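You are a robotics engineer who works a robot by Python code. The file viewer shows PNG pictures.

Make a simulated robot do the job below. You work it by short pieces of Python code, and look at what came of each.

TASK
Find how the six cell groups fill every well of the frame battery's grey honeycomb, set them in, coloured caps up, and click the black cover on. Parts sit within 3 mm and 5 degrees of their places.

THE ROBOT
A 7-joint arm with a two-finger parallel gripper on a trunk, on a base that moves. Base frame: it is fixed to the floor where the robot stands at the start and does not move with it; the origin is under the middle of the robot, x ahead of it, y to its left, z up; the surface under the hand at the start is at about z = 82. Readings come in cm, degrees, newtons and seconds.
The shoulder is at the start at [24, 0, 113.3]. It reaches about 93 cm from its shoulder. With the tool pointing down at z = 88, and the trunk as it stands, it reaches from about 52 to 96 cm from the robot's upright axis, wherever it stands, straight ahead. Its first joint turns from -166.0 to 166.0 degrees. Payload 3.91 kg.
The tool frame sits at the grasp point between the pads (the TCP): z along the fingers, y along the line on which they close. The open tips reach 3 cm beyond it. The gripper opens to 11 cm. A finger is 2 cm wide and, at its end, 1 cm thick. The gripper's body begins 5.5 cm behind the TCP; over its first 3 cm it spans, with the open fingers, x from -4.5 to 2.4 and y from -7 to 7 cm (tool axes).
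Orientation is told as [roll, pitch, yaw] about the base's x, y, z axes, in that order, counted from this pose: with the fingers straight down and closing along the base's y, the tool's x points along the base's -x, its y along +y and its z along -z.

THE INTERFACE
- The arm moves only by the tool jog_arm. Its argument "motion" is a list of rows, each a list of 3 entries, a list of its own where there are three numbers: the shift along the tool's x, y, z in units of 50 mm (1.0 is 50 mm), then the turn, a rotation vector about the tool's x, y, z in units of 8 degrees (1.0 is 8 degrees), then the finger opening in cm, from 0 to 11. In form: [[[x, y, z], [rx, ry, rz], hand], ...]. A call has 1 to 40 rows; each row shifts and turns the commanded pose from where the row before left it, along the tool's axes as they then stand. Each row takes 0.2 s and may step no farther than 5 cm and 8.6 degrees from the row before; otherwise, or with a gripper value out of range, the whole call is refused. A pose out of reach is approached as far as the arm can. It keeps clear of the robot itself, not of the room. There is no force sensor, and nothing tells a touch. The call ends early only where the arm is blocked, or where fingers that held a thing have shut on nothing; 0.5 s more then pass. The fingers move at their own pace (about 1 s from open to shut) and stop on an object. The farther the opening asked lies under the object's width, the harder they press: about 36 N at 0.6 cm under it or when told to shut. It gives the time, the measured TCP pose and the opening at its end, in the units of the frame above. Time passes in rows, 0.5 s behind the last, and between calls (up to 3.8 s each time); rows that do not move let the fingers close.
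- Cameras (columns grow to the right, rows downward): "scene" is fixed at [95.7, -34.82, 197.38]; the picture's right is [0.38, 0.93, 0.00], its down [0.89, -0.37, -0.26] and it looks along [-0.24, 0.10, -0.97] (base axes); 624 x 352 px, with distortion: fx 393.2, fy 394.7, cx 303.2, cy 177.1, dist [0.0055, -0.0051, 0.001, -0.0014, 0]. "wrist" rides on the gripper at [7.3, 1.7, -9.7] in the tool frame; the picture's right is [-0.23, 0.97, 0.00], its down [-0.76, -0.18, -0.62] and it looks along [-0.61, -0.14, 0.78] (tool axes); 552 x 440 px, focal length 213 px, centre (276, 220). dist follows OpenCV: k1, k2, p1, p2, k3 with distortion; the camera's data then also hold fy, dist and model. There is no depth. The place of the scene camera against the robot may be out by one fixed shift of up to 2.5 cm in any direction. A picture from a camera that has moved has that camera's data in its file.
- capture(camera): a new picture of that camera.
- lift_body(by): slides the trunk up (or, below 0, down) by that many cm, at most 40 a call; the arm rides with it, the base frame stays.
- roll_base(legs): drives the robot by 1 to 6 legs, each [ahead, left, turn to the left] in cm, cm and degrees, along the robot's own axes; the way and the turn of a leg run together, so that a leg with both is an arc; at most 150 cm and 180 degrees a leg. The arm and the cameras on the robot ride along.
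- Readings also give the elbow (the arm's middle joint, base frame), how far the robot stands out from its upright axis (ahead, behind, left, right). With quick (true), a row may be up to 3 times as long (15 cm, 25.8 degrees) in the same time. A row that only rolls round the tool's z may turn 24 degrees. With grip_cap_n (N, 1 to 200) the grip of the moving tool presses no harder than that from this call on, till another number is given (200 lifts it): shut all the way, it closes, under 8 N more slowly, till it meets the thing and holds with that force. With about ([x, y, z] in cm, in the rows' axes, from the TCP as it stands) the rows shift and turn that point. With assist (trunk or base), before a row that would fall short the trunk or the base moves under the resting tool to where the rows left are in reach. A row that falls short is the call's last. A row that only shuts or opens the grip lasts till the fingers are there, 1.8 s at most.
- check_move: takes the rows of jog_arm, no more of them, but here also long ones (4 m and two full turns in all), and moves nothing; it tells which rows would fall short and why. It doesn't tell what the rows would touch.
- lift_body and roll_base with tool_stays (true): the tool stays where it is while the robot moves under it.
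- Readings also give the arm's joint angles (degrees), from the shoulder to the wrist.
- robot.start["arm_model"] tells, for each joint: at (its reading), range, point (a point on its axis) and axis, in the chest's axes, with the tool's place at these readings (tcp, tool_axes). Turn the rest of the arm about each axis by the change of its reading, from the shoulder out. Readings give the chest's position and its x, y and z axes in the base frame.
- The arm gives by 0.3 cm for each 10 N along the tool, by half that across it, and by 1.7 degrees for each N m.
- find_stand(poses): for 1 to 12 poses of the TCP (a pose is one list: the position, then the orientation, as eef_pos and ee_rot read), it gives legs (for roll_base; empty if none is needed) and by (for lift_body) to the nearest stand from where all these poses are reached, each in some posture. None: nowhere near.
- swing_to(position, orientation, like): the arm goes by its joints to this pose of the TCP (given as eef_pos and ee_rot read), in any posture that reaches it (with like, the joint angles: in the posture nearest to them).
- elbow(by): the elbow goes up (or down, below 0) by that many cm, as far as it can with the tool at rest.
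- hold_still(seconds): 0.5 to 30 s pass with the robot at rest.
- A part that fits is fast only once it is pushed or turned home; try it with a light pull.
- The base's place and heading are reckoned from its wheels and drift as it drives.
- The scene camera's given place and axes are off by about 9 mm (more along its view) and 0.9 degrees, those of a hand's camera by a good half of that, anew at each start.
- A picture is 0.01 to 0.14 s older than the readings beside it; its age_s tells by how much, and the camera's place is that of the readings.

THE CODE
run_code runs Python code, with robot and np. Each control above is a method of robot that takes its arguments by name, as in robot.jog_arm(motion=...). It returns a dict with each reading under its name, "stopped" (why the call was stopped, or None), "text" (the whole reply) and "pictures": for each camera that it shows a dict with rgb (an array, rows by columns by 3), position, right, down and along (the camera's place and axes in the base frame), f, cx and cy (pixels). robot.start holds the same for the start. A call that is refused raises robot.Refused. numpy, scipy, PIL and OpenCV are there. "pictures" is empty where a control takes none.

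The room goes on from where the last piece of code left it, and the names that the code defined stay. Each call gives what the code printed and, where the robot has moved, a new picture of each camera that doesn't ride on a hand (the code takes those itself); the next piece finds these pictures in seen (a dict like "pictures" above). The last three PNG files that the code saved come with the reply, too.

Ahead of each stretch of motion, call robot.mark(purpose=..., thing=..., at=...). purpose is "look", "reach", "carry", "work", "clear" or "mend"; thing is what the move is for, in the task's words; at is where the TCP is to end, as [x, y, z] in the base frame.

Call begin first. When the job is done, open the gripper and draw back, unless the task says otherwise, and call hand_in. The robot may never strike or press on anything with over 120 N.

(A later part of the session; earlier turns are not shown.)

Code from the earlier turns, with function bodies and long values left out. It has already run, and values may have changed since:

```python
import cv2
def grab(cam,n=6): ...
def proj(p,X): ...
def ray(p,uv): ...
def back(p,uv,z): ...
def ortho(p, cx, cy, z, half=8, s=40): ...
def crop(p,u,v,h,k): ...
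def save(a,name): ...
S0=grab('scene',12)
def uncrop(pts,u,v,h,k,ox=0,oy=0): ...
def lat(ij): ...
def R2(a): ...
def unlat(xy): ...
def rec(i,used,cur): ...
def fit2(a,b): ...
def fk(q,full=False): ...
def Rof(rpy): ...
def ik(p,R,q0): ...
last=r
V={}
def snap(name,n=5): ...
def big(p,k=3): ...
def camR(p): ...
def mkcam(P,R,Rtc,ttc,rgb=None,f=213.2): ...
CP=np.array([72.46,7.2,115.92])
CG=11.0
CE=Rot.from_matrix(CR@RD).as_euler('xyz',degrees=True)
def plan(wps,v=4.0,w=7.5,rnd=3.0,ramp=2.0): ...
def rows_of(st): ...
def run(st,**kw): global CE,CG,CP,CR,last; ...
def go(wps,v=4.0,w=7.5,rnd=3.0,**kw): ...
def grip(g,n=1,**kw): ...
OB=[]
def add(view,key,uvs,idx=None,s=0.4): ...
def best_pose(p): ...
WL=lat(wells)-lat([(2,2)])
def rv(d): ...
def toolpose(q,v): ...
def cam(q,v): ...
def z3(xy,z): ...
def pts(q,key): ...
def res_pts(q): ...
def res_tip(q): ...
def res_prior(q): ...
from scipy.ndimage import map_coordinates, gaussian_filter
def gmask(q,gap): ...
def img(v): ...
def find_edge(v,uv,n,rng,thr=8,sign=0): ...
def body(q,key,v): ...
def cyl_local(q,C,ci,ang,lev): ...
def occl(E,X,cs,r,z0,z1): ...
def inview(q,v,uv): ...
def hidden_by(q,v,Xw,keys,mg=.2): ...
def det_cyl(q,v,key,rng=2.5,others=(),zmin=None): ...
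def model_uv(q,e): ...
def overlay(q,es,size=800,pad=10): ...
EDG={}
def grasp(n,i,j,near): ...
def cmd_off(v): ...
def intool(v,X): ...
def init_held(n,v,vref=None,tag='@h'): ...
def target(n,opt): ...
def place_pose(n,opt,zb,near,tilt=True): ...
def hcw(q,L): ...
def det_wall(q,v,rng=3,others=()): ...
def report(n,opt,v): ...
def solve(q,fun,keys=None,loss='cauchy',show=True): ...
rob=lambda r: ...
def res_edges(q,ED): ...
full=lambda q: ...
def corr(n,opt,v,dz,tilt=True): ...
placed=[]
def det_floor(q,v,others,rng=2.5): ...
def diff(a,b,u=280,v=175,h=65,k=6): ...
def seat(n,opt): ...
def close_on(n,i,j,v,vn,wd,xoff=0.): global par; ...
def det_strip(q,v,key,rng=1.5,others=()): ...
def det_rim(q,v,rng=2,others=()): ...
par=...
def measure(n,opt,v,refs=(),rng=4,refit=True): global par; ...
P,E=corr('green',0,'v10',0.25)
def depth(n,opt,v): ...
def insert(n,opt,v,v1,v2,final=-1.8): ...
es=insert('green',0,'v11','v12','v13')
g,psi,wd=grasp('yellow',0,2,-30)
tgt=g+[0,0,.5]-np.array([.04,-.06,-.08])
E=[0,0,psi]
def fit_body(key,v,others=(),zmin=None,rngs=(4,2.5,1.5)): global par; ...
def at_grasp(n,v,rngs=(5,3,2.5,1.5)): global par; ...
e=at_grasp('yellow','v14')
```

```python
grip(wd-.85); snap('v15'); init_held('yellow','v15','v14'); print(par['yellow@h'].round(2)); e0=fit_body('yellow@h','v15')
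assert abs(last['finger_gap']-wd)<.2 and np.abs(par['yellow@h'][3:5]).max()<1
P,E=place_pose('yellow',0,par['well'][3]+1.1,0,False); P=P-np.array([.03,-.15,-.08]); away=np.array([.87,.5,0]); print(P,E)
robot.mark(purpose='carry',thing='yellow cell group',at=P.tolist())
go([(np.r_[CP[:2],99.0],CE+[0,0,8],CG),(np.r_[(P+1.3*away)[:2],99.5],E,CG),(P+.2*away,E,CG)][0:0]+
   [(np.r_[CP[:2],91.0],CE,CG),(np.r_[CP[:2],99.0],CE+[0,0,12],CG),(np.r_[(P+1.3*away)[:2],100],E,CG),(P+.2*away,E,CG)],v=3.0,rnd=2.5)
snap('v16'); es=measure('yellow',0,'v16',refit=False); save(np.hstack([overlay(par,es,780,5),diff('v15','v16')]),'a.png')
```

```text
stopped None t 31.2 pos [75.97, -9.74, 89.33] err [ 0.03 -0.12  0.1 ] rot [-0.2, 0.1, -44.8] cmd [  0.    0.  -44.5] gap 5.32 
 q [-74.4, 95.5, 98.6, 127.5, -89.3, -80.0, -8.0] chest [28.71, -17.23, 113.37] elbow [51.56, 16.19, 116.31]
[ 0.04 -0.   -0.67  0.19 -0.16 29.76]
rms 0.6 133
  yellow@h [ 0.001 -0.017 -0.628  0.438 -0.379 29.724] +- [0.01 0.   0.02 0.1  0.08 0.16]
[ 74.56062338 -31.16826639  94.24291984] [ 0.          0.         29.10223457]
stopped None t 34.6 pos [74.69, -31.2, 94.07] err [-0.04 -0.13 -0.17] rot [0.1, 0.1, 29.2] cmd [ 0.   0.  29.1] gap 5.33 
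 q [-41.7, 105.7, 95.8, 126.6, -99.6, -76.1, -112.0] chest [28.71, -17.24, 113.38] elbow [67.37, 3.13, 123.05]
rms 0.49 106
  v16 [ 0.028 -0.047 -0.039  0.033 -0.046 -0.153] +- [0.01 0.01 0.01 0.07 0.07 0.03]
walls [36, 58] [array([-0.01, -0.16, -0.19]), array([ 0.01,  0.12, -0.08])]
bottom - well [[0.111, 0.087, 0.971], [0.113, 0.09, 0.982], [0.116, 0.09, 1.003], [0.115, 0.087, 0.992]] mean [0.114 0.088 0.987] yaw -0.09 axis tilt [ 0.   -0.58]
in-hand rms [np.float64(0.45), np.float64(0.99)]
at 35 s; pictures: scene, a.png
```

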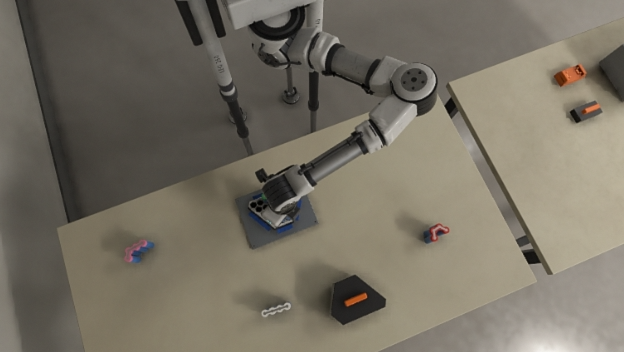

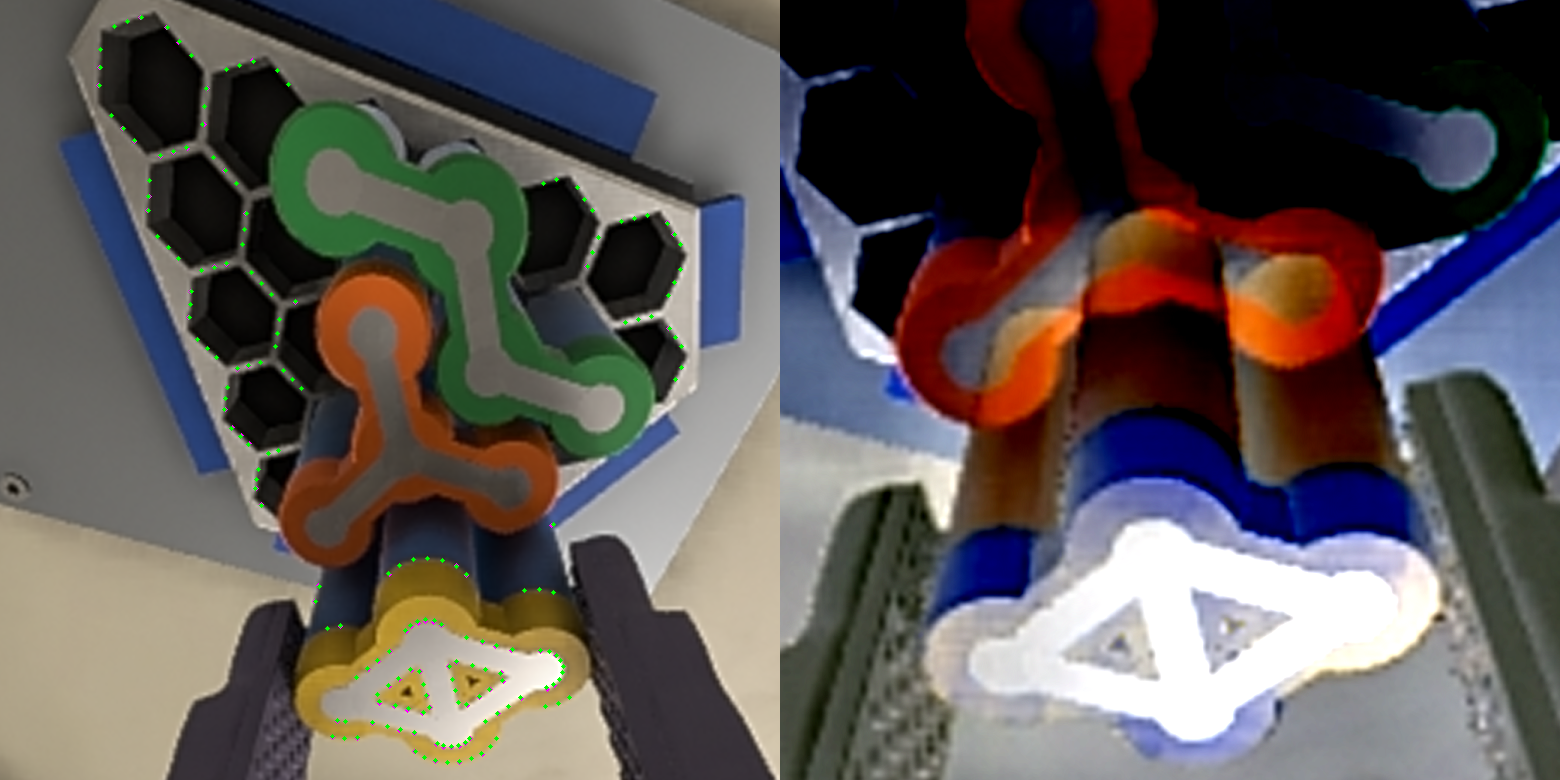

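```python
def check_seated(v,keys=None,held=()):
    global par
    out=[]
    for k in keys or placed:
        o=[x for x in placed if x!=k]+list(held); a0=par[k].copy(); q=par
        for rng in (3,1.5):
            es=[det_strip(q,v,k,rng,list(held)),det_cyl(q,v,k,rng,o,par['well'][3])]
            q=solve(q,lambda q:np.r_[res_edges(q,es),(q[k]-a0)/np.array([.5,.5,1,1,1,1])],[k],show=False)
        print(k,q[k].round(2),'d',(q[k]-a0).round(2),[len(e['uv']) for e in es]); out+=es
    return out
check_seated('v16',held=['yellow@h'])
P,E=corr('yellow',0,'v16',0.25,False); print(P,E)
robot.mark(purpose='carry',thing='yellow cell group',at=P.tolist())
go([(P,E,CG)],v=1.2)
snap('v17'); es=measure('yellow',0,'v17',refit=False)
```

```text
orange@s [ 71.94 -32.72  90.71  -0.97   0.95 118.74] d [-0.04  0.07  0.08 -0.97  0.95 -0.1 ] [60, 43]
green@s [ 69.3  -32.19  90.7   -0.45   0.55  -1.11] d [-0.02 -0.02  0.04 -0.45  0.55  0.06] [60, 63]
[ 74.60537506 -31.15496847  93.50594739] [-0.07071882 -0.09827063 29.18632705]
stopped None t 35.4 pos [74.52, -31.29, 93.34] err [-0.09 -0.14 -0.17] rot [-0.2, -0.1, 29.1] cmd [-0.1 -0.1 29.2] gap 5.33 
 q [-41.5, 105.2, 96.7, 127.0, -98.3, -75.5, -112.6] chest [28.71, -17.24, 113.38] elbow [67.12, 3.26, 122.46]
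rms 0.51 106
  v17 [-0.004 -0.059 -0.048  0.038 -0.028 -0.134] +- [0.01 0.01 0.01 0.07 0.07 0.03]
walls [36, 58] [array([-0.  , -0.15, -0.13]), array([-0.12, -0.1 , -0.21])]
bottom - well [[0.039, -0.008, 0.307], [0.041, -0.004, 0.304], [0.046, -0.004, 0.32], [0.043, -0.008, 0.322]] mean [ 0.042 -0.006  0.313] yaw -0.13 axis tilt [-0.34 -0.43]
in-hand rms [np.float64(0.45), np.float64(1.0)]
at 35 s; pictures: scene
```

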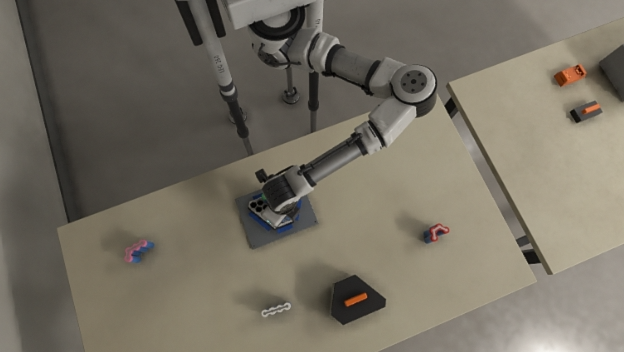

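```python
def insert(n,opt,v,v1,v2,final=-1.8):
    rms=lambda v:np.sqrt((res_edges(par,[det_strip(par,v,n+'@h',1.5)])**2).mean())
    d=depth(n,opt,v); P1=CP-[d[0],d[1],0.03]; P2=P1-[0,0,d[2]+.6]; E=CE.copy()
    R,O,C=body(par,n+'@h',v); E[2]-=fit2(target(n,opt)[2][:,:2],(z3(C,0)@R.T)[:,:2])[0]
    robot.mark(purpose='carry',thing=n+' cell group',at=(P2+[0,0,final+.63]).tolist())
    run(np.array([np.r_[P1+(P2-P1)*t,E,CG] for t in (0,.15,.5,1)]))
    snap(v1); es=measure(n,opt,v1,refit=False); d=depth(n,opt,v1)
    if d[2]>-.45 or rms(v1)>rms(v)+.35 or last['stopped']: print('NOT ENTERED'); return es
    go([(P2+[0,0,final+.63],CE,CG)],v=.7)
    snap(v2); return measure(n,opt,v2,refit=False)
es=insert('yellow',0,'v17','v18','v19'); save(overlay(par,es,1000,5),'a.png')
```

```text
stopped None t 36.4 pos [74.45, -31.31, 92.55] err [-0.11 -0.16 -0.01] rot [-0.3, -0.1, 29.1] cmd [-0.1 -0.1 29.3] gap 5.33 
 q [-41.3, 104.5, 97.8, 127.2, -96.9, -74.9, -113.1] chest [28.72, -17.23, 113.38] elbow [67.23, 3.06, 121.89]
rms 0.57 106
  v18 [ 0.044 -0.088 -0.045  0.03  -0.032 -0.141] +- [0.01 0.01 0.01 0.07 0.07 0.03]
walls [36, 58] [array([-0.01, -0.13, -0.09]), array([-0.16, -0.12, -0.34])]
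bottom - well [[-0.013, 0.012, -0.593], [-0.011, 0.016, -0.597], [-0.006, 0.015, -0.583], [-0.009, 0.012, -0.579]] mean [-0.01   0.014 -0.588] yaw -0.12 axis tilt [-0.36 -0.39]
in-hand rms [np.float64(0.7), np.float64(0.98)]
stopped None t 37.6 pos [74.49, -31.19, 91.38] err [-0.07 -0.04 -0.01] rot [-0.3, -0.2, 29.1] cmd [-0.1 -0.1 29.3] gap 5.33 
 q [-41.0, 103.5, 99.3, 127.1, -95.3, -74.3, -113.4] chest [28.71, -17.23, 113.38] elbow [67.23, 3.25, 121.05]
rms 0.51 103
  v19 [ 0.079 -0.088 -0.047  0.048 -0.009 -0.161] +- [0.01 0.01 0.01 0.07 0.07 0.03]
walls [33, 58] [array([ 0.02, -0.08, -0.05]), array([-0.16, -0.17, -0.31])]
bottom - well [[0.029, 0.064, -1.726], [0.031, 0.067, -1.731], [0.034, 0.066, -1.717], [0.032, 0.063, -1.711]] mean [ 0.032  0.065 -1.721] yaw -0.1 axis tilt [-0.41 -0.39]
in-hand rms [np.float64(0.45), np.float64(0.99)]
at 38 s; pictures: scene, a.png
```

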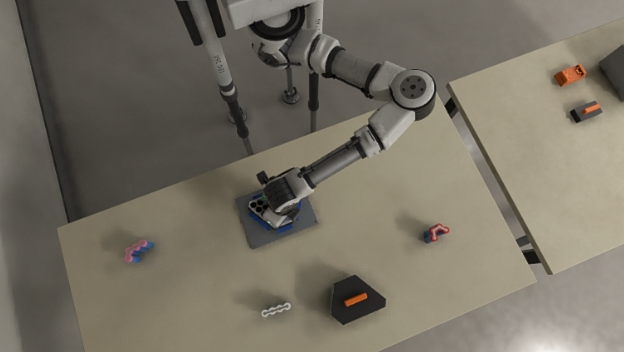

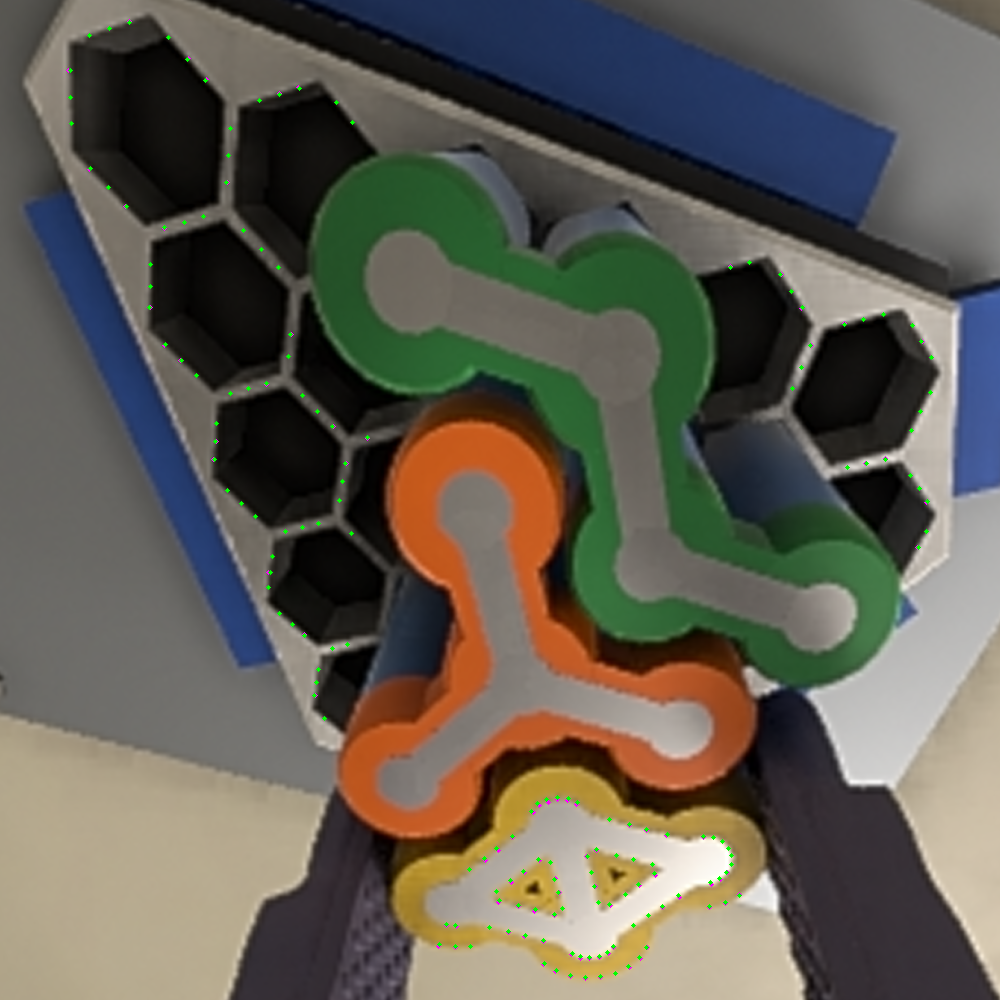

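```python
seat('yellow',0)
robot.mark(purpose='clear',thing='yellow cell group',at=CP.tolist())
grip(6.5)
g,psi,wd=grasp('red',0,3,0); E=[0,0,psi+.15]; tgt=g+[0,0,.5]+Rof(E)@[.45,0,0]-np.array([.04,-.0,-.05]); print(g,psi,wd)
robot.mark(purpose='reach',thing='red cell group',at=tgt.tolist())
go([(np.r_[CP[:2],97.5],CE,CG),(np.r_[tgt[:2],96.0],E,wd+1.9),(tgt,E,wd+1.9)],v=3.5,rnd=3)
e=at_grasp('red','v20'); save(overlay(par,e,900,50),'a.png'); save(big(V['v20'],2),'w.png')
```

```text
stopped None t 38.3 pos [74.49, -31.2, 91.38] err [-0.07 -0.05 -0.01] rot [-0.4, -0.2, 29.1] cmd [-0.1 -0.1 29.3] gap 6.55 
 q [-41.0, 103.5, 99.3, 127.1, -95.2, -74.3, -113.4] chest [28.7, -17.23, 113.39] elbow [67.21, 3.07, 121.13]
[96.81160963  6.42409942 88.64650273] 10.891431855317052 5.860128885883125
stopped None t 42.5 pos [96.29, 6.28, 89.23] err [-0.04 -0.06  0.03] rot [-0.2, 0.2, 10.9] cmd [ 0.  0. 11.] gap 7.63 
 q [-57.7, 92.7, 99.4, 71.8, -95.8, -82.0, -24.4] chest [28.7, -17.23, 113.39] elbow [61.24, 11.0, 114.42]
rms 0.9 160
  red [95.901  6.324 70.18 ] +- [0.   0.   0.11]
[[-0.46, -1.86, 0.58], [1.29, -0.82, 0.59], [1.26, 1.21, 0.58], [-0.51, 2.2, 0.57]] [array([-0.01, -0.11,  0.03]), array([-0.32,  0.18, -0.13])]
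at 43 s; pictures: scene, a.png, w.png
```

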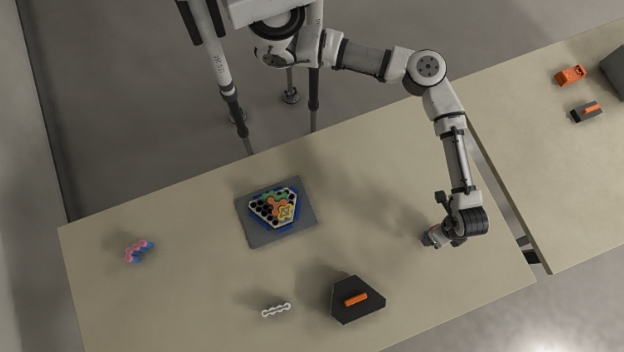

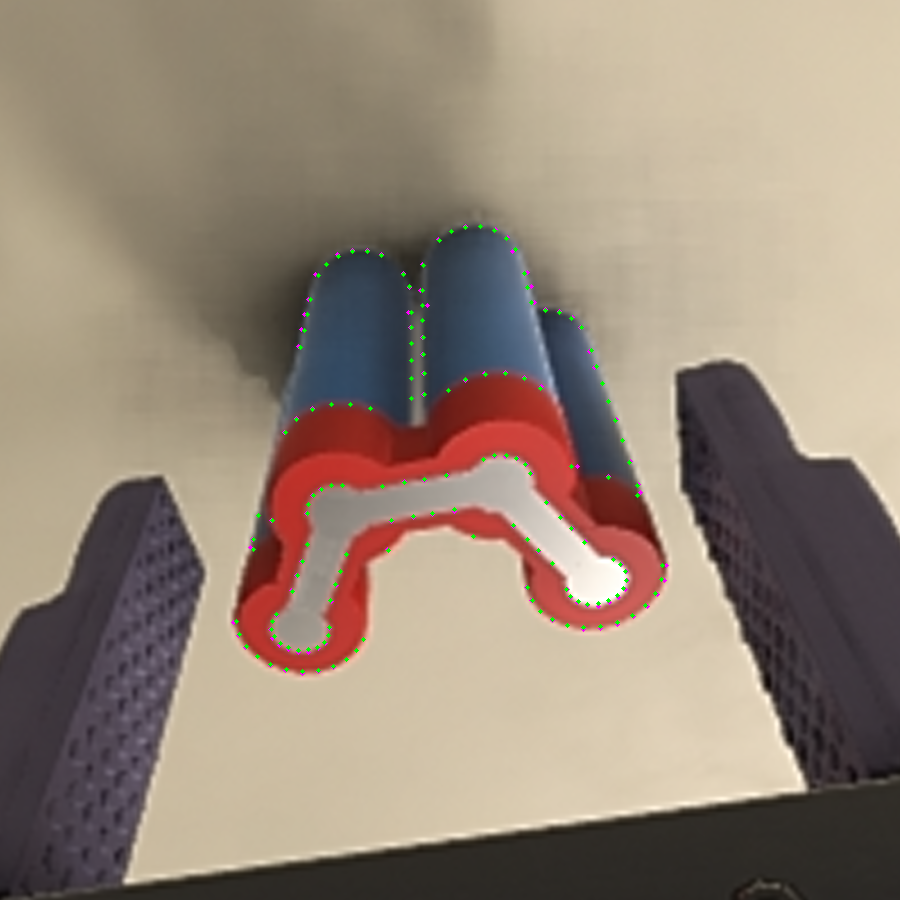

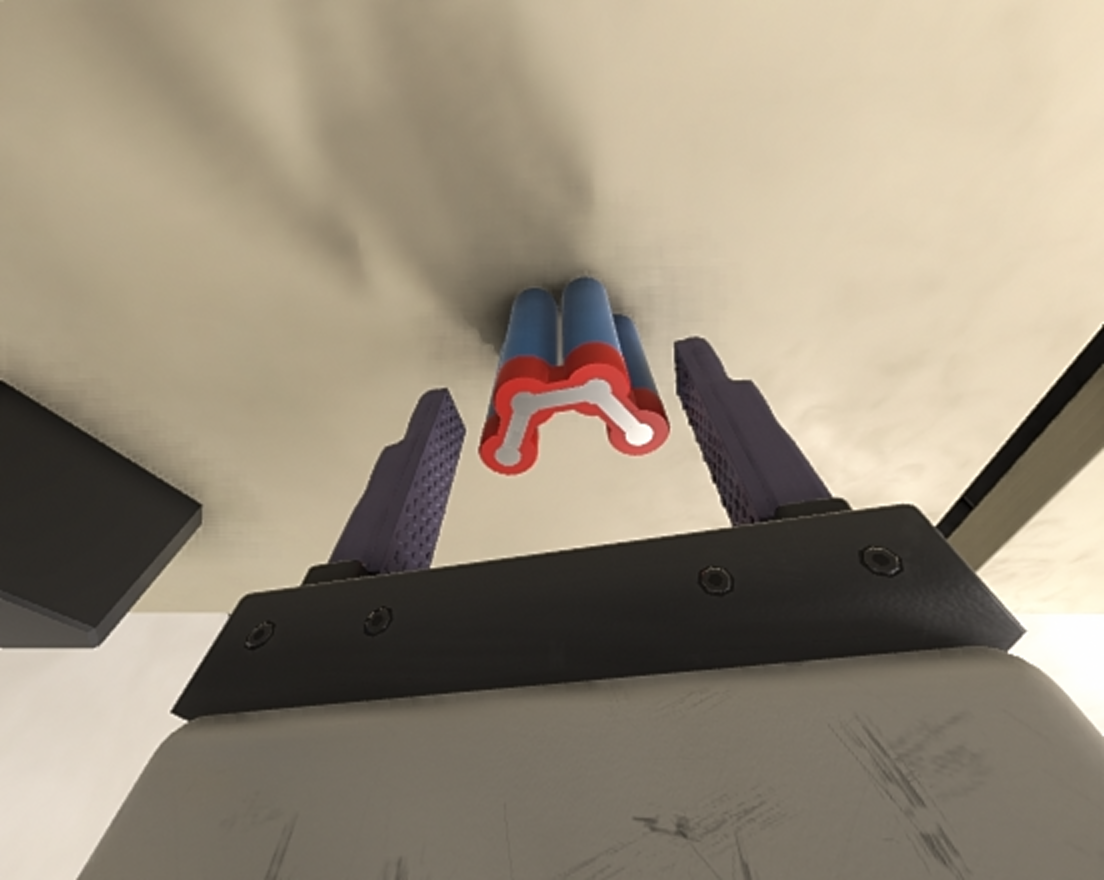

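```python
e0=close_on('red',0,3,'v20','v21',wd,xoff=-.45)
assert abs(last['finger_gap']-wd)<.2 and np.abs(par['red@h'][3:5]).max()<1
P,E=place_pose('red',0,par['well'][3]+1.2,0,False); P=P-np.array([.03,-.06,-.08]); away=np.array([-.5,.87,0]); E[2]+=.3; print(P,E)
robot.mark(purpose='carry',thing='red cell group',at=P.tolist())
go([(np.r_[CP[:2],96.0],CE,CG),(np.r_[(P+3*away)[:2],100],E,CG),(P+.3*away,E,CG)],v=3.5,rnd=3)
snap('v22'); es=measure('red',0,'v22',refit=True); save(np.hstack([overlay(par,es,780,5),diff('v21','v22')]),'a.png')
```

```text
stopped None t 43.2 pos [96.22, 6.4, 89.27] err [-0.08 -0.1   0.07] rot [0.0, 0.0, 10.9] cmd [ 0.  0. 11.] gap 5.91 
 q [-58.0, 92.8, 99.4, 72.1, -95.6, -81.9, -24.5] chest [28.7, -17.24, 113.39] elbow [60.76, 11.23, 114.6]
[-0.39  0.01 -0.58  0.28 -0.24 59.26]
rms 0.63 144
  red@h [-0.412  0.003 -0.501 -0.268  0.044 59.069] +- [0.01 0.   0.01 0.08 0.08 0.13]
[ 70.02802114 -29.17079319  94.21672805] [  0.           0.         -59.94342079]
stopped None t 47.3 pos [69.65, -29.08, 94.15] err [-0.23 -0.17 -0.07] rot [0.0, 0.0, -59.8] cmd [  0.    0.  -59.9] gap 5.88 
 q [-47.5, 101.3, 92.2, 136.5, -96.3, -80.3, -28.4] chest [28.7, -17.23, 113.38] elbow [65.26, 6.38, 120.18]
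rms 0.27 13
  v22 [ 0.001  0.062 -0.021  0.011 -0.001 -0.001] +- [0.07 0.03 0.07 0.08 0.08 0.08]
walls [0, 1] [array([-0.13, -0.11, -0.2 ]), array([0.04, 0.07, 0.17])]
bottom - well [[-0.312, 0.205, 1.094], [-0.329, 0.205, 1.092], [-0.337, 0.22, 1.081], [-0.329, 0.234, 1.072]] mean [-0.327  0.216  1.085] yaw 0.47 axis tilt [0.33 0.06]
rms 0.81 137
  red@h [-0.424  0.004 -0.483 -0.096  0.128 59.241] +- [0.01 0.   0.01 0.08 0.1  0.13]
bottom - well [[-0.3, 0.231, 1.106], [-0.323, 0.231, 1.109], [-0.334, 0.251, 1.104], [-0.323, 0.271, 1.095]] mean [-0.32   0.246  1.104] yaw 0.65 axis tilt [ 0.22 -0.1 ]
at 47 s; pictures: scene, a.png
```

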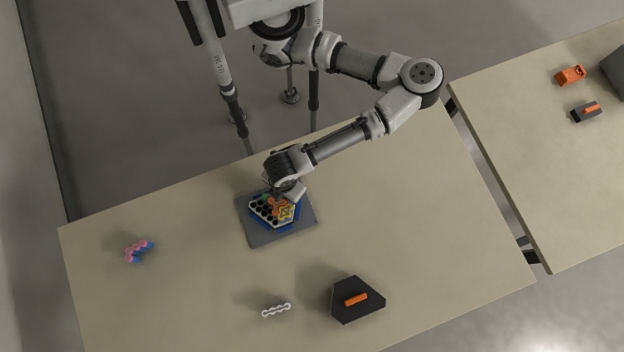

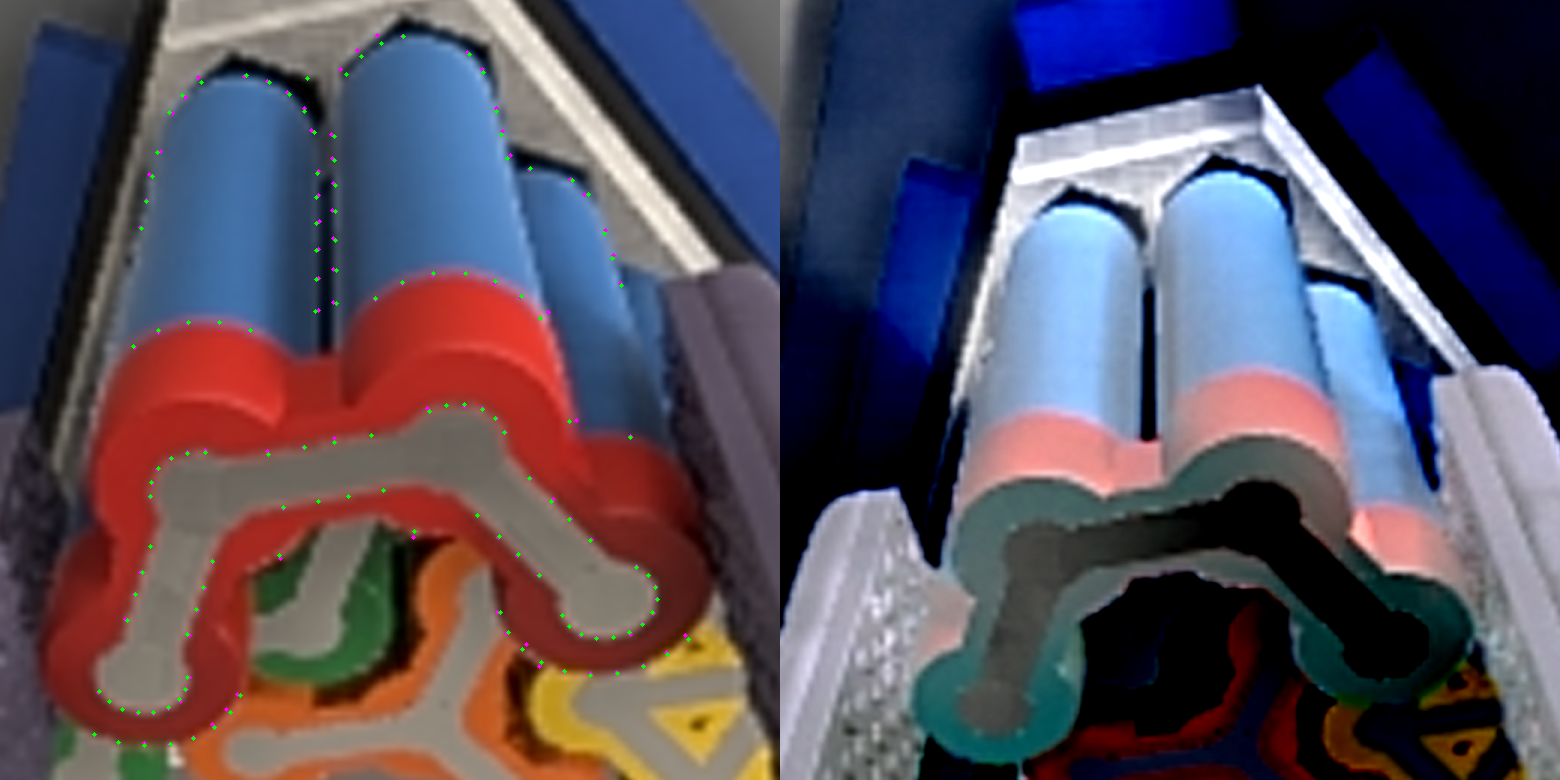

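```python
save(big(V['v22'])[:900],'w.png')
def ortho_l(v,z,half=10,s=50,grid=True):
    n=int(2*half*s); r,c=np.mgrid[0:n,0:n]; a=par['well']
    L=np.stack([-half+(r+.5)/s,-half+(c+.5)/s],-1)  # down=+x, right=+y (honeycomb axes)
    X=np.concatenate([L@R2(a[2]).T+a[:2],np.full((n,n,1),z)],-1); uv=proj(cam(par,v),X).astype(np.float32)
    im=cv2.remap((S0 if v=='S' else V[v])['rgb'].astype(np.float32),uv[...,0],uv[...,1],cv2.INTER_CUBIC).clip(0,255).astype(np.uint8)
    return im
save(np.hstack([ortho_l('v4',par['well'][3],10,40),ortho_l('v4',83.9,10,40)]),'a.png')
save(big(V['v10'])[:900],'b.png')
```

```text
at 47 s; pictures: w.png, a.png, b.png
```

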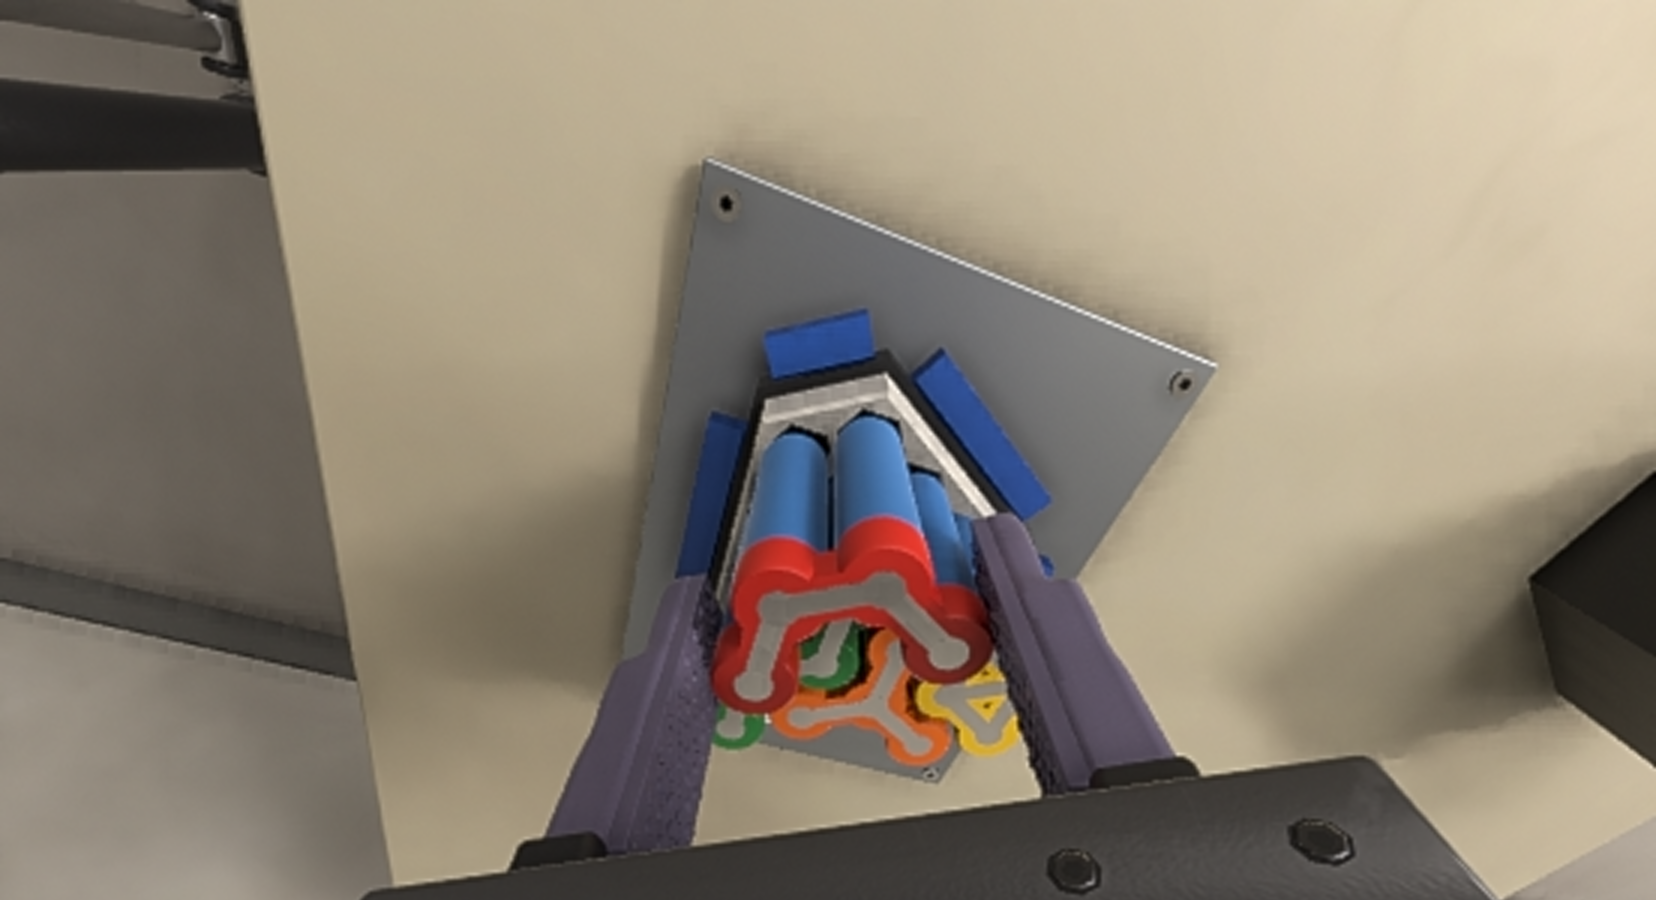

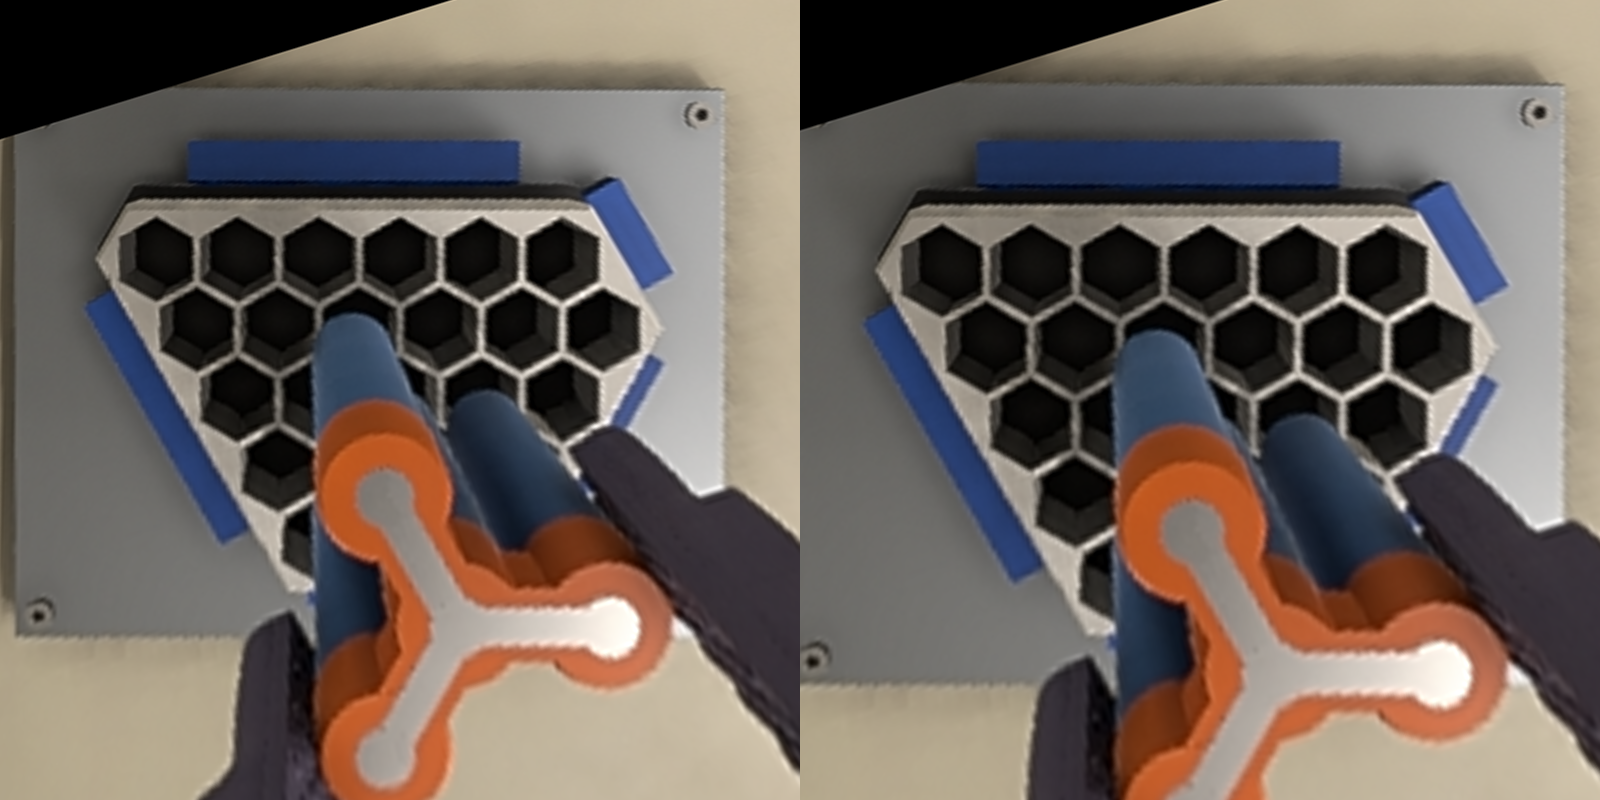

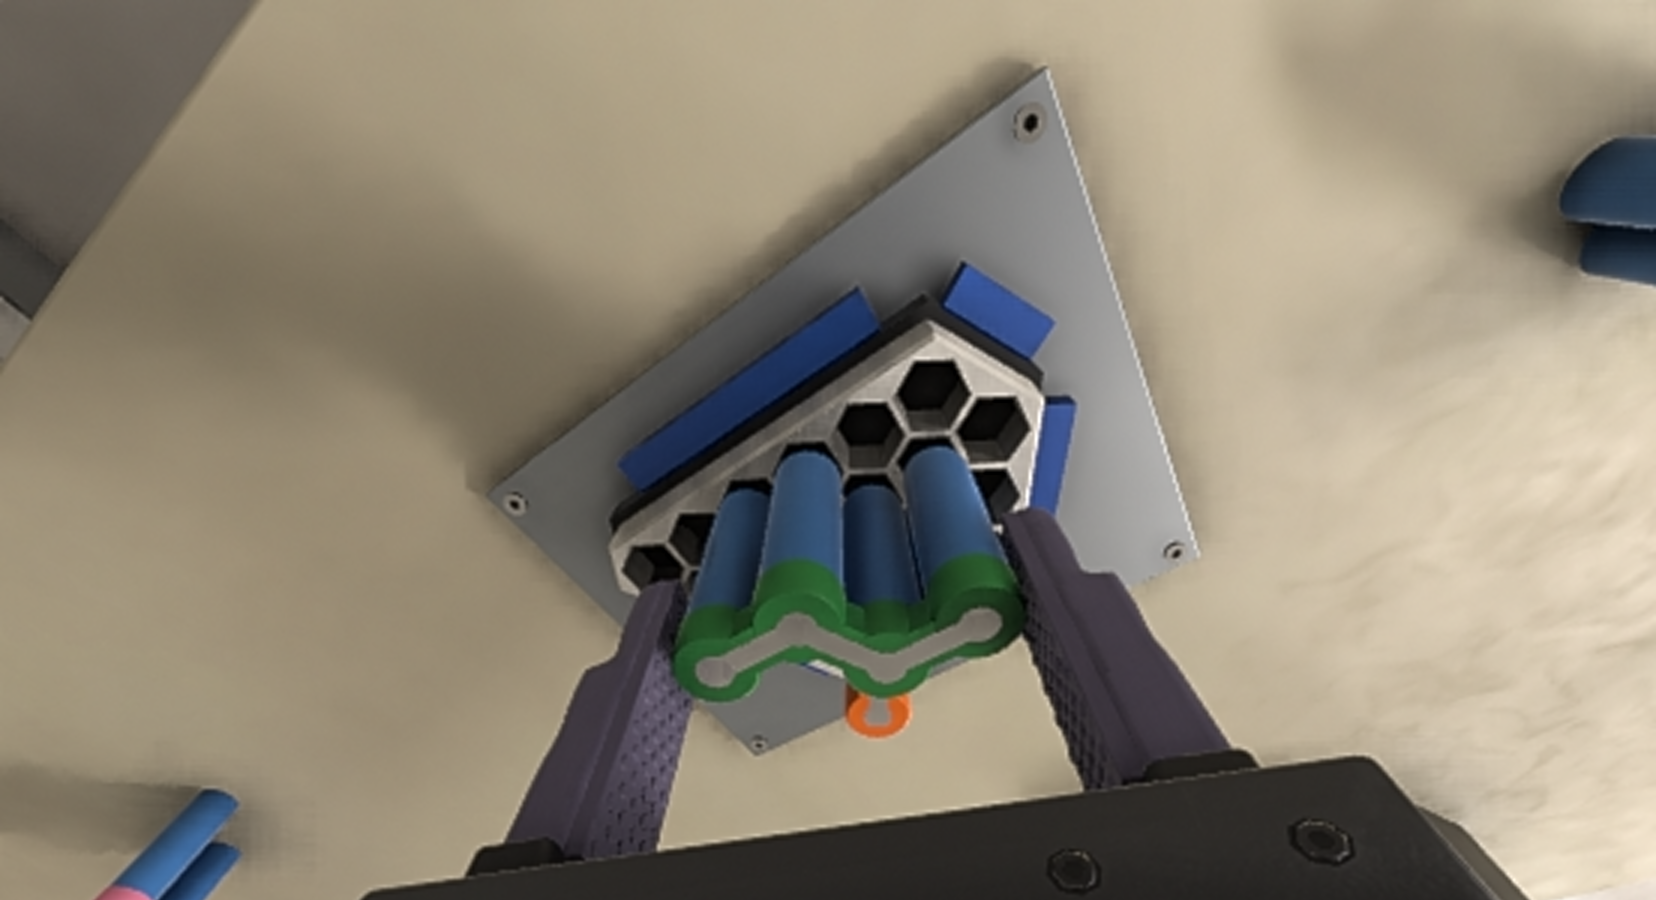

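```python
def det_screw(q,v,others=()):
    c=cam(q,v); X=pts(q,'screw'); uv=proj(c,X); ok=inview(q,v,uv)&~hidden_by(q,v,X,others,.4); out=[]
    I=img(v).mean(-1); g=np.mgrid[-.5:.501:.02,-.5:.501:.02].reshape(2,-1).T
    for i in np.where(ok)[0]:
        u=proj(c,X[i]+z3(g,0)); val=map_coordinates(I,[u[:,1],u[:,0]],order=3,mode='nearest')
        sm=gaussian_filter(val.reshape(51,51),3).ravel(); m=g[np.argmin(sm+1e3*(np.linalg.norm(g,axis=1)>.3))]
        for it in range(4):
            r=np.linalg.norm(g-m,axis=1); ring=np.percentile(val[(r>.26)&(r<.34)],25); w=np.clip((ring+val[r<.15].min())/2-val,0,None)*(r<.26)
            if w.sum()<=0: break
            m=(g*w[:,None]).sum(0)/w.sum()
        if ring-val[r<.15].min()>20: out.append((v,'screw',int(i),proj(c,X[i]+np.r_[m,0]),.15))
    return out
NK=np.array([R2(60*k)@[1.,0] for k in range(6)]); HK=(WL@NK.T).max(0)
def poly(q,d):
    h=HK*q['pitch'][0]+d; return np.array([np.linalg.solve(NK[[k-1,k]],h[[k-1,k]]) for k in range(6)])  # side k: vertex k -> k+1
def hcl(q,L,z): a=q['well']; return np.c_[L@R2(a[2]).T+a[:2],np.zeros(len(L))+a[3]+z]
par['out']=np.array([1.25,1.78])
def det_out(q,v,rng=2,others=()):
    c=cam(q,v); Pg=poly(q,1.25); E=(c['position'][:2]-q['well'][:2])@R2(q['well'][2]); L=[]
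    for k in range(6):
        a,b=Pg[k],Pg[(k+1)%6]; ln=np.linalg.norm(b-a); face=(E-a)@NK[k]>0
        for s in np.arange(.4,ln-.3,.45): L.append(np.r_[a+(b-a)*s/ln-1.25*NK[k],NK[k],face])
    L=np.array(L); p0=q['pitch'][0]
    f=lambda q,L,t=0:hcl(q,L[:,:2]*q['pitch'][0]/p0+L[:,2:4]*q['out'][0]+t*np.c_[-L[:,3],L[:,2]],-L[:,4]*q['out'][1])
    X=f(q,L); uv=proj(c,X); t=proj(c,f(q,L,.01))-uv; nn=np.c_[t[:,1],-t[:,0]]; nn/=np.linalg.norm(nn,axis=1)[:,None]
    m,ok=find_edge(v,uv,nn,rng,25); ok&=inview(q,v,uv)&~hidden_by(q,v,X,others,.2); L2=L[ok]
    return dict(v=v,fn=lambda q:f(q,L2),uv=m[ok],n=nn[ok],s=.35)
OCC={'v0':[],'v1':[],'v4':['orange@h'],'v5':['orange@h'],'v10':['green@h','orange@s'],'v11':['green@h','orange@s'],'v13':['green@h','orange@s'],'v16':['yellow@h','green@s','orange@s'],'v19':['yellow@h','green@s','orange@s'],'v22':['red@h']+placed}
for it in range(3):
    OB[:]=[o for o in OB if not(o[1]=='screw' and o[0]!='S')]
    for v,o in OCC.items():
        OB.extend(det_screw(par,v,o)); EDG[v,'out']=det_out(par,v,2.5 if it==0 else 1.6,o)
        if v not in('v0','v1','v22'): EDG[v,'rim']=det_rim(par,v,2,o); EDG[v,'wall']=det_wall(par,v,2.2,o)
    EDG['v21','red@h']=det_cyl(par,'v21','red@h',1.5); EDG['v22','red@h','strip']=det_strip(par,'v22','red@h',1.5)
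    par=solve(par,full,show=(it==2) and ['hr','ht','pitch','well','screw','out','v22','red@h','cell','ztop','pink','white'])
report('red',0,'v22'); print(cmd_off('v22'))
for o in OB:
    if o[1]=='screw': print(o[0],o[2],(proj(cam(par,o[0]),pts(par,'screw'))[o[2]]-o[3]).round(2),end='; ')
save(overlay(par,[EDG['v22','out'],EDG['v22','red@h','strip'],det_cyl(par,'v22','red@h',1.2)],1100,8),'a.png')
```

```text
rms 0.68 3841
  hr [ 0.364 -0.222 -0.114] +- [0.03 0.04 0.05]
  ht [ 0.497 -0.195  0.065] +- [0.03 0.02 0.19]
  pitch [2.029] +- [0.]
  ztop [88.714] +- [0.19]
  well [ 71.895 -32.702  -1.084  85.701] +- [0.03 0.02 0.05 0.19]
  screw [ 71.92  -33.232  -1.241  82.944   7.215   9.535] +- [0.03 0.02 0.05 0.19 0.01 0.01]
  pink [  67.922  -73.209 -172.068] +- [0.08 0.1  1.24]
  white [ 97.529 -43.031  -5.153] +- [0.05 0.04 0.67]
  cell [0.898 6.755 1.089] +- [0.   0.01 0.01]
  red@h [-0.455  0.009 -0.463 -0.244  0.014 59.05 ] +- [0.03 0.01 0.19 0.09 0.09 0.14]
  v22 [ 0.095  0.023 -0.037  0.01  -0.05   0.009] +- [0.03 0.03 0.03 0.08 0.07 0.05]
  out [1.335 1.904] +- [0.   0.02]
bottom - well [[-0.173, 0.181, 1.094], [-0.186, 0.182, 1.091], [-0.192, 0.193, 1.082], [-0.186, 0.205, 1.076]] mean [-0.184  0.19   1.086] yaw 0.38 axis tilt [0.24 0.07]
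(array([-0.04114803, -0.14614579, -0.21214258]), array([0.03702988, 0.02382743, 0.18419807]))
S 0 [-0.07  0.24]; S 1 [-0.16  0.72]; S 2 [-0.39  0.47]; S 3 [0.34 0.26]; v0 0 [0.46 0.63]; v0 1 [0.07 0.88]; v1 1 [-0.05  0.68]; v4 1 [-0.45  0.57]; v4 3 [-0.19 -0.  ]; v5 1 [-0.29  0.66]; v5 3 [-0.04 -0.04]; v10 0 [0.03 0.03]; v10 1 [0.07 0.01]; v10 2 [-0.04 -0.05]; v10 3 [ 0.13 -0.16]; v11 0 [-0.03 -0.06]; v11 1 [0.07 0.03]; v11 2 [0.06 0.01]; v11 3 [0.07 0.1 ]; v13 0 [0.   0.04]; v13 1 [-0.02  0.03]; v13 2 [-0.05  0.04]; v13 3 [ 0.13 -0.1 ]; v16 1 [ 0.12 -0.14]; v16 3 [-0.05  0.03]; v19 1 [ 0.28 -0.28]; v19 3 [ 0.01 -0.13]; v22 1 [-0.1  -0.11]; v22 2 [-0.01  0.04];
at 47 s; pictures: a.png
```

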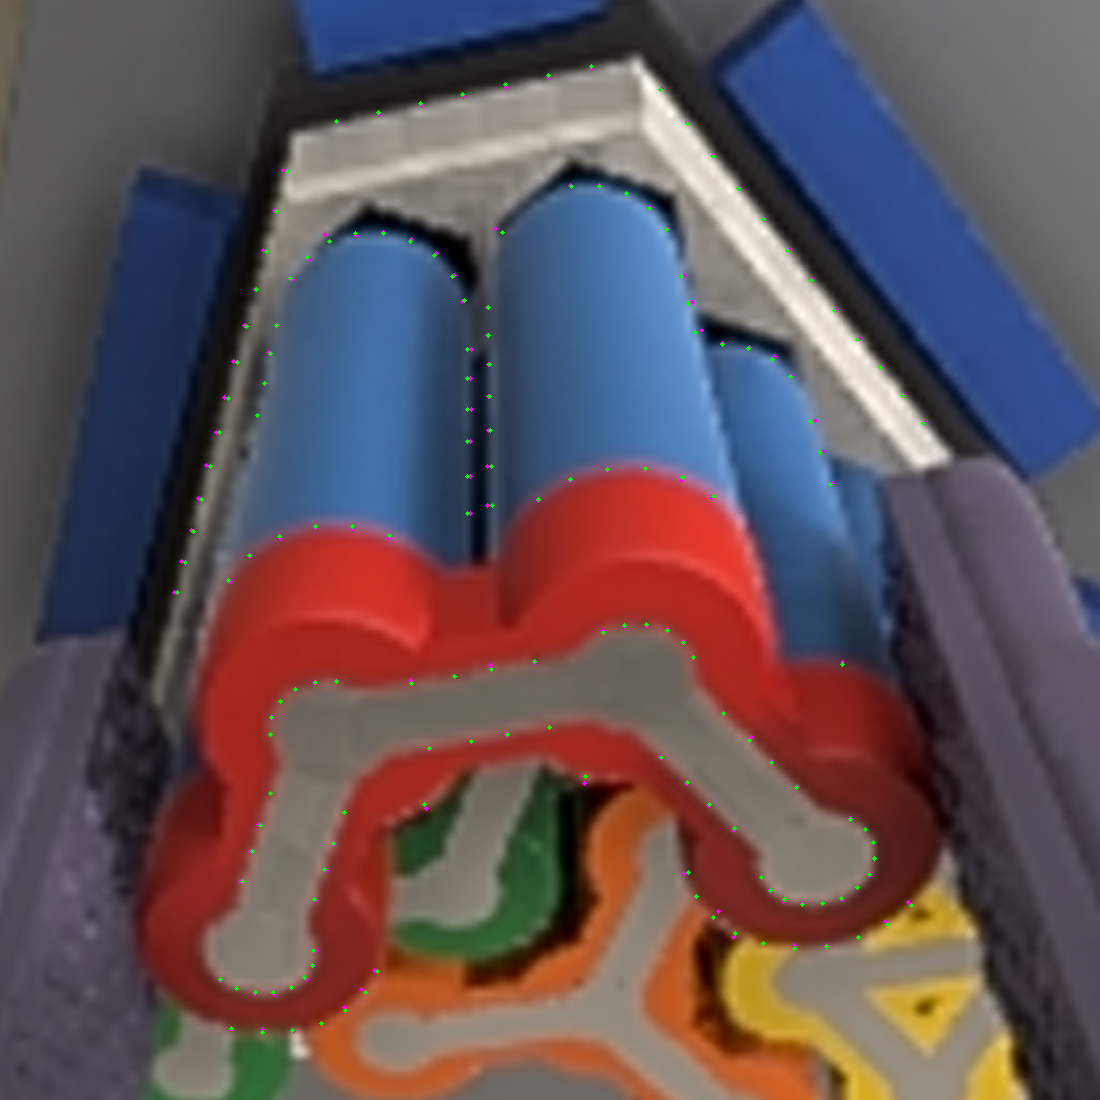

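```python
def loc(v,occ,rngs=(4,2.2,1.8)):
    global par
    par[v]=par.get(v,np.zeros(6))
    for r_ in rngs:
        w_=[det_wall(par,v,max(r_,2.2),occ),det_rim(par,v,min(r_,3),occ),det_out(par,v,min(r_,3),occ)]; sc=det_screw(par,v,occ)
        rs=lambda q:rob(np.array([(proj(cam(q,v),pts(q,'screw'))[o[2]]-o[3])/.4 for o in sc]).ravel())
        par=solve(par,lambda q:np.r_[res_edges(q,w_),rs(q),q[v]/np.array([.07,.07,.05,.08,.08,.12])],[v],show=r_==rngs[-1])
    print('walls',[len(x['uv']) for x in w_],[x.round(2) for x in cmd_off(v)],'screws',rs(par).round(1)); return w_
def measure(n,opt,v,refit=True):
    global par
    k=n+'@h'; w_=loc(v,[k]+placed); report(n,opt,v)
    if refit:
        for r_ in (2.5,1.5):
            es=[det_cyl(par,v,k,r_,placed,par['well'][3]),det_strip(par,v,k,r_)]
            par=solve(par,lambda q:res_edges(q,es),[k],show=r_<2)
        report(n,opt,v)
    else: es=[det_cyl(par,v,k,1.5,placed,par['well'][3]),det_strip(par,v,k,1.5)]; print('in-hand rms',[np.sqrt((res_edges(par,[e])**2).mean()).round(2) for e in es])
    return es+w_
measure('red',0,'v22',False)
P,E=corr('red',0,'v22',0.35,False); print(P,E)
robot.mark(purpose='carry',thing='red cell group',at=P.tolist())
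go([(P,E,CG)],v=1.2)
snap('v23'); es=measure('red',0,'v23',refit=False)
def wells_overlay(v,n,opt,u=275,vv=135,h=42,k=13):
    im=crop(V[v],u,vv,h,k).copy(); c=cam(par,v)
    for T in target(n,opt)[2]:
        X=T+z3(np.array([R2(60*a+par['well'][2])@[1.06,0] for a in range(6)]),0)
        for x in (proj(c,X)-[u,vv]+h)*k: cv2.circle(im,(int(x[0]),int(x[1])),3,(255,255,0),-1)
    return im
save(wells_overlay('v23','red',0),'a.png')
```

```text
rms 0.67 48
  v22 [ 0.108  0.018 -0.054 -0.001 -0.037  0.028] +- [0.02 0.02 0.04 0.08 0.08 0.09]
walls [0, 0, 32] [array([-0.03, -0.15, -0.23]), array([0.03, 0.04, 0.2 ])] screws [-0.5 -0.6  0.1  0.1]
bottom - well [[-0.16, 0.175, 1.077], [-0.174, 0.175, 1.074], [-0.181, 0.187, 1.065], [-0.174, 0.199, 1.059]] mean [-0.172  0.184  1.069] yaw 0.39 axis tilt [0.25 0.08]
in-hand rms [np.float64(0.89), np.float64(0.62)]
[ 70.04315955 -29.09197684  93.49811571] [  0.01869249  -0.041843   -60.336808  ]
stopped None t 48.0 pos [70.01, -29.19, 93.44] err [-0.03 -0.1  -0.06] rot [-0.2, 0.0, -60.4] cmd [  0.   -0.  -60.3] gap 5.88 
 q [-47.0, 100.8, 93.1, 136.0, -95.4, -80.1, -27.9] chest [28.71, -17.23, 113.38] elbow [65.54, 6.29, 119.73]
rms 0.56 45
  v23 [ 0.086 -0.008 -0.039 -0.001  0.005  0.006] +- [0.01 0.02 0.04 0.08 0.08 0.09]
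walls [0, 0, 29] [array([ 0.02, -0.09, -0.09]), array([0.01, 0.23, 0.05])] screws [-0.5 -0.4  0.4 -0.1]
bottom - well [[0.022, 0.064, 0.499], [0.028, 0.064, 0.494], [0.03, 0.059, 0.479], [0.028, 0.054, 0.469]] mean [0.027 0.06  0.485] yaw -0.15 axis tilt [0.41 0.13]
in-hand rms [np.float64(0.86), np.float64(0.62)]
at 48 s; pictures: scene, a.png
```

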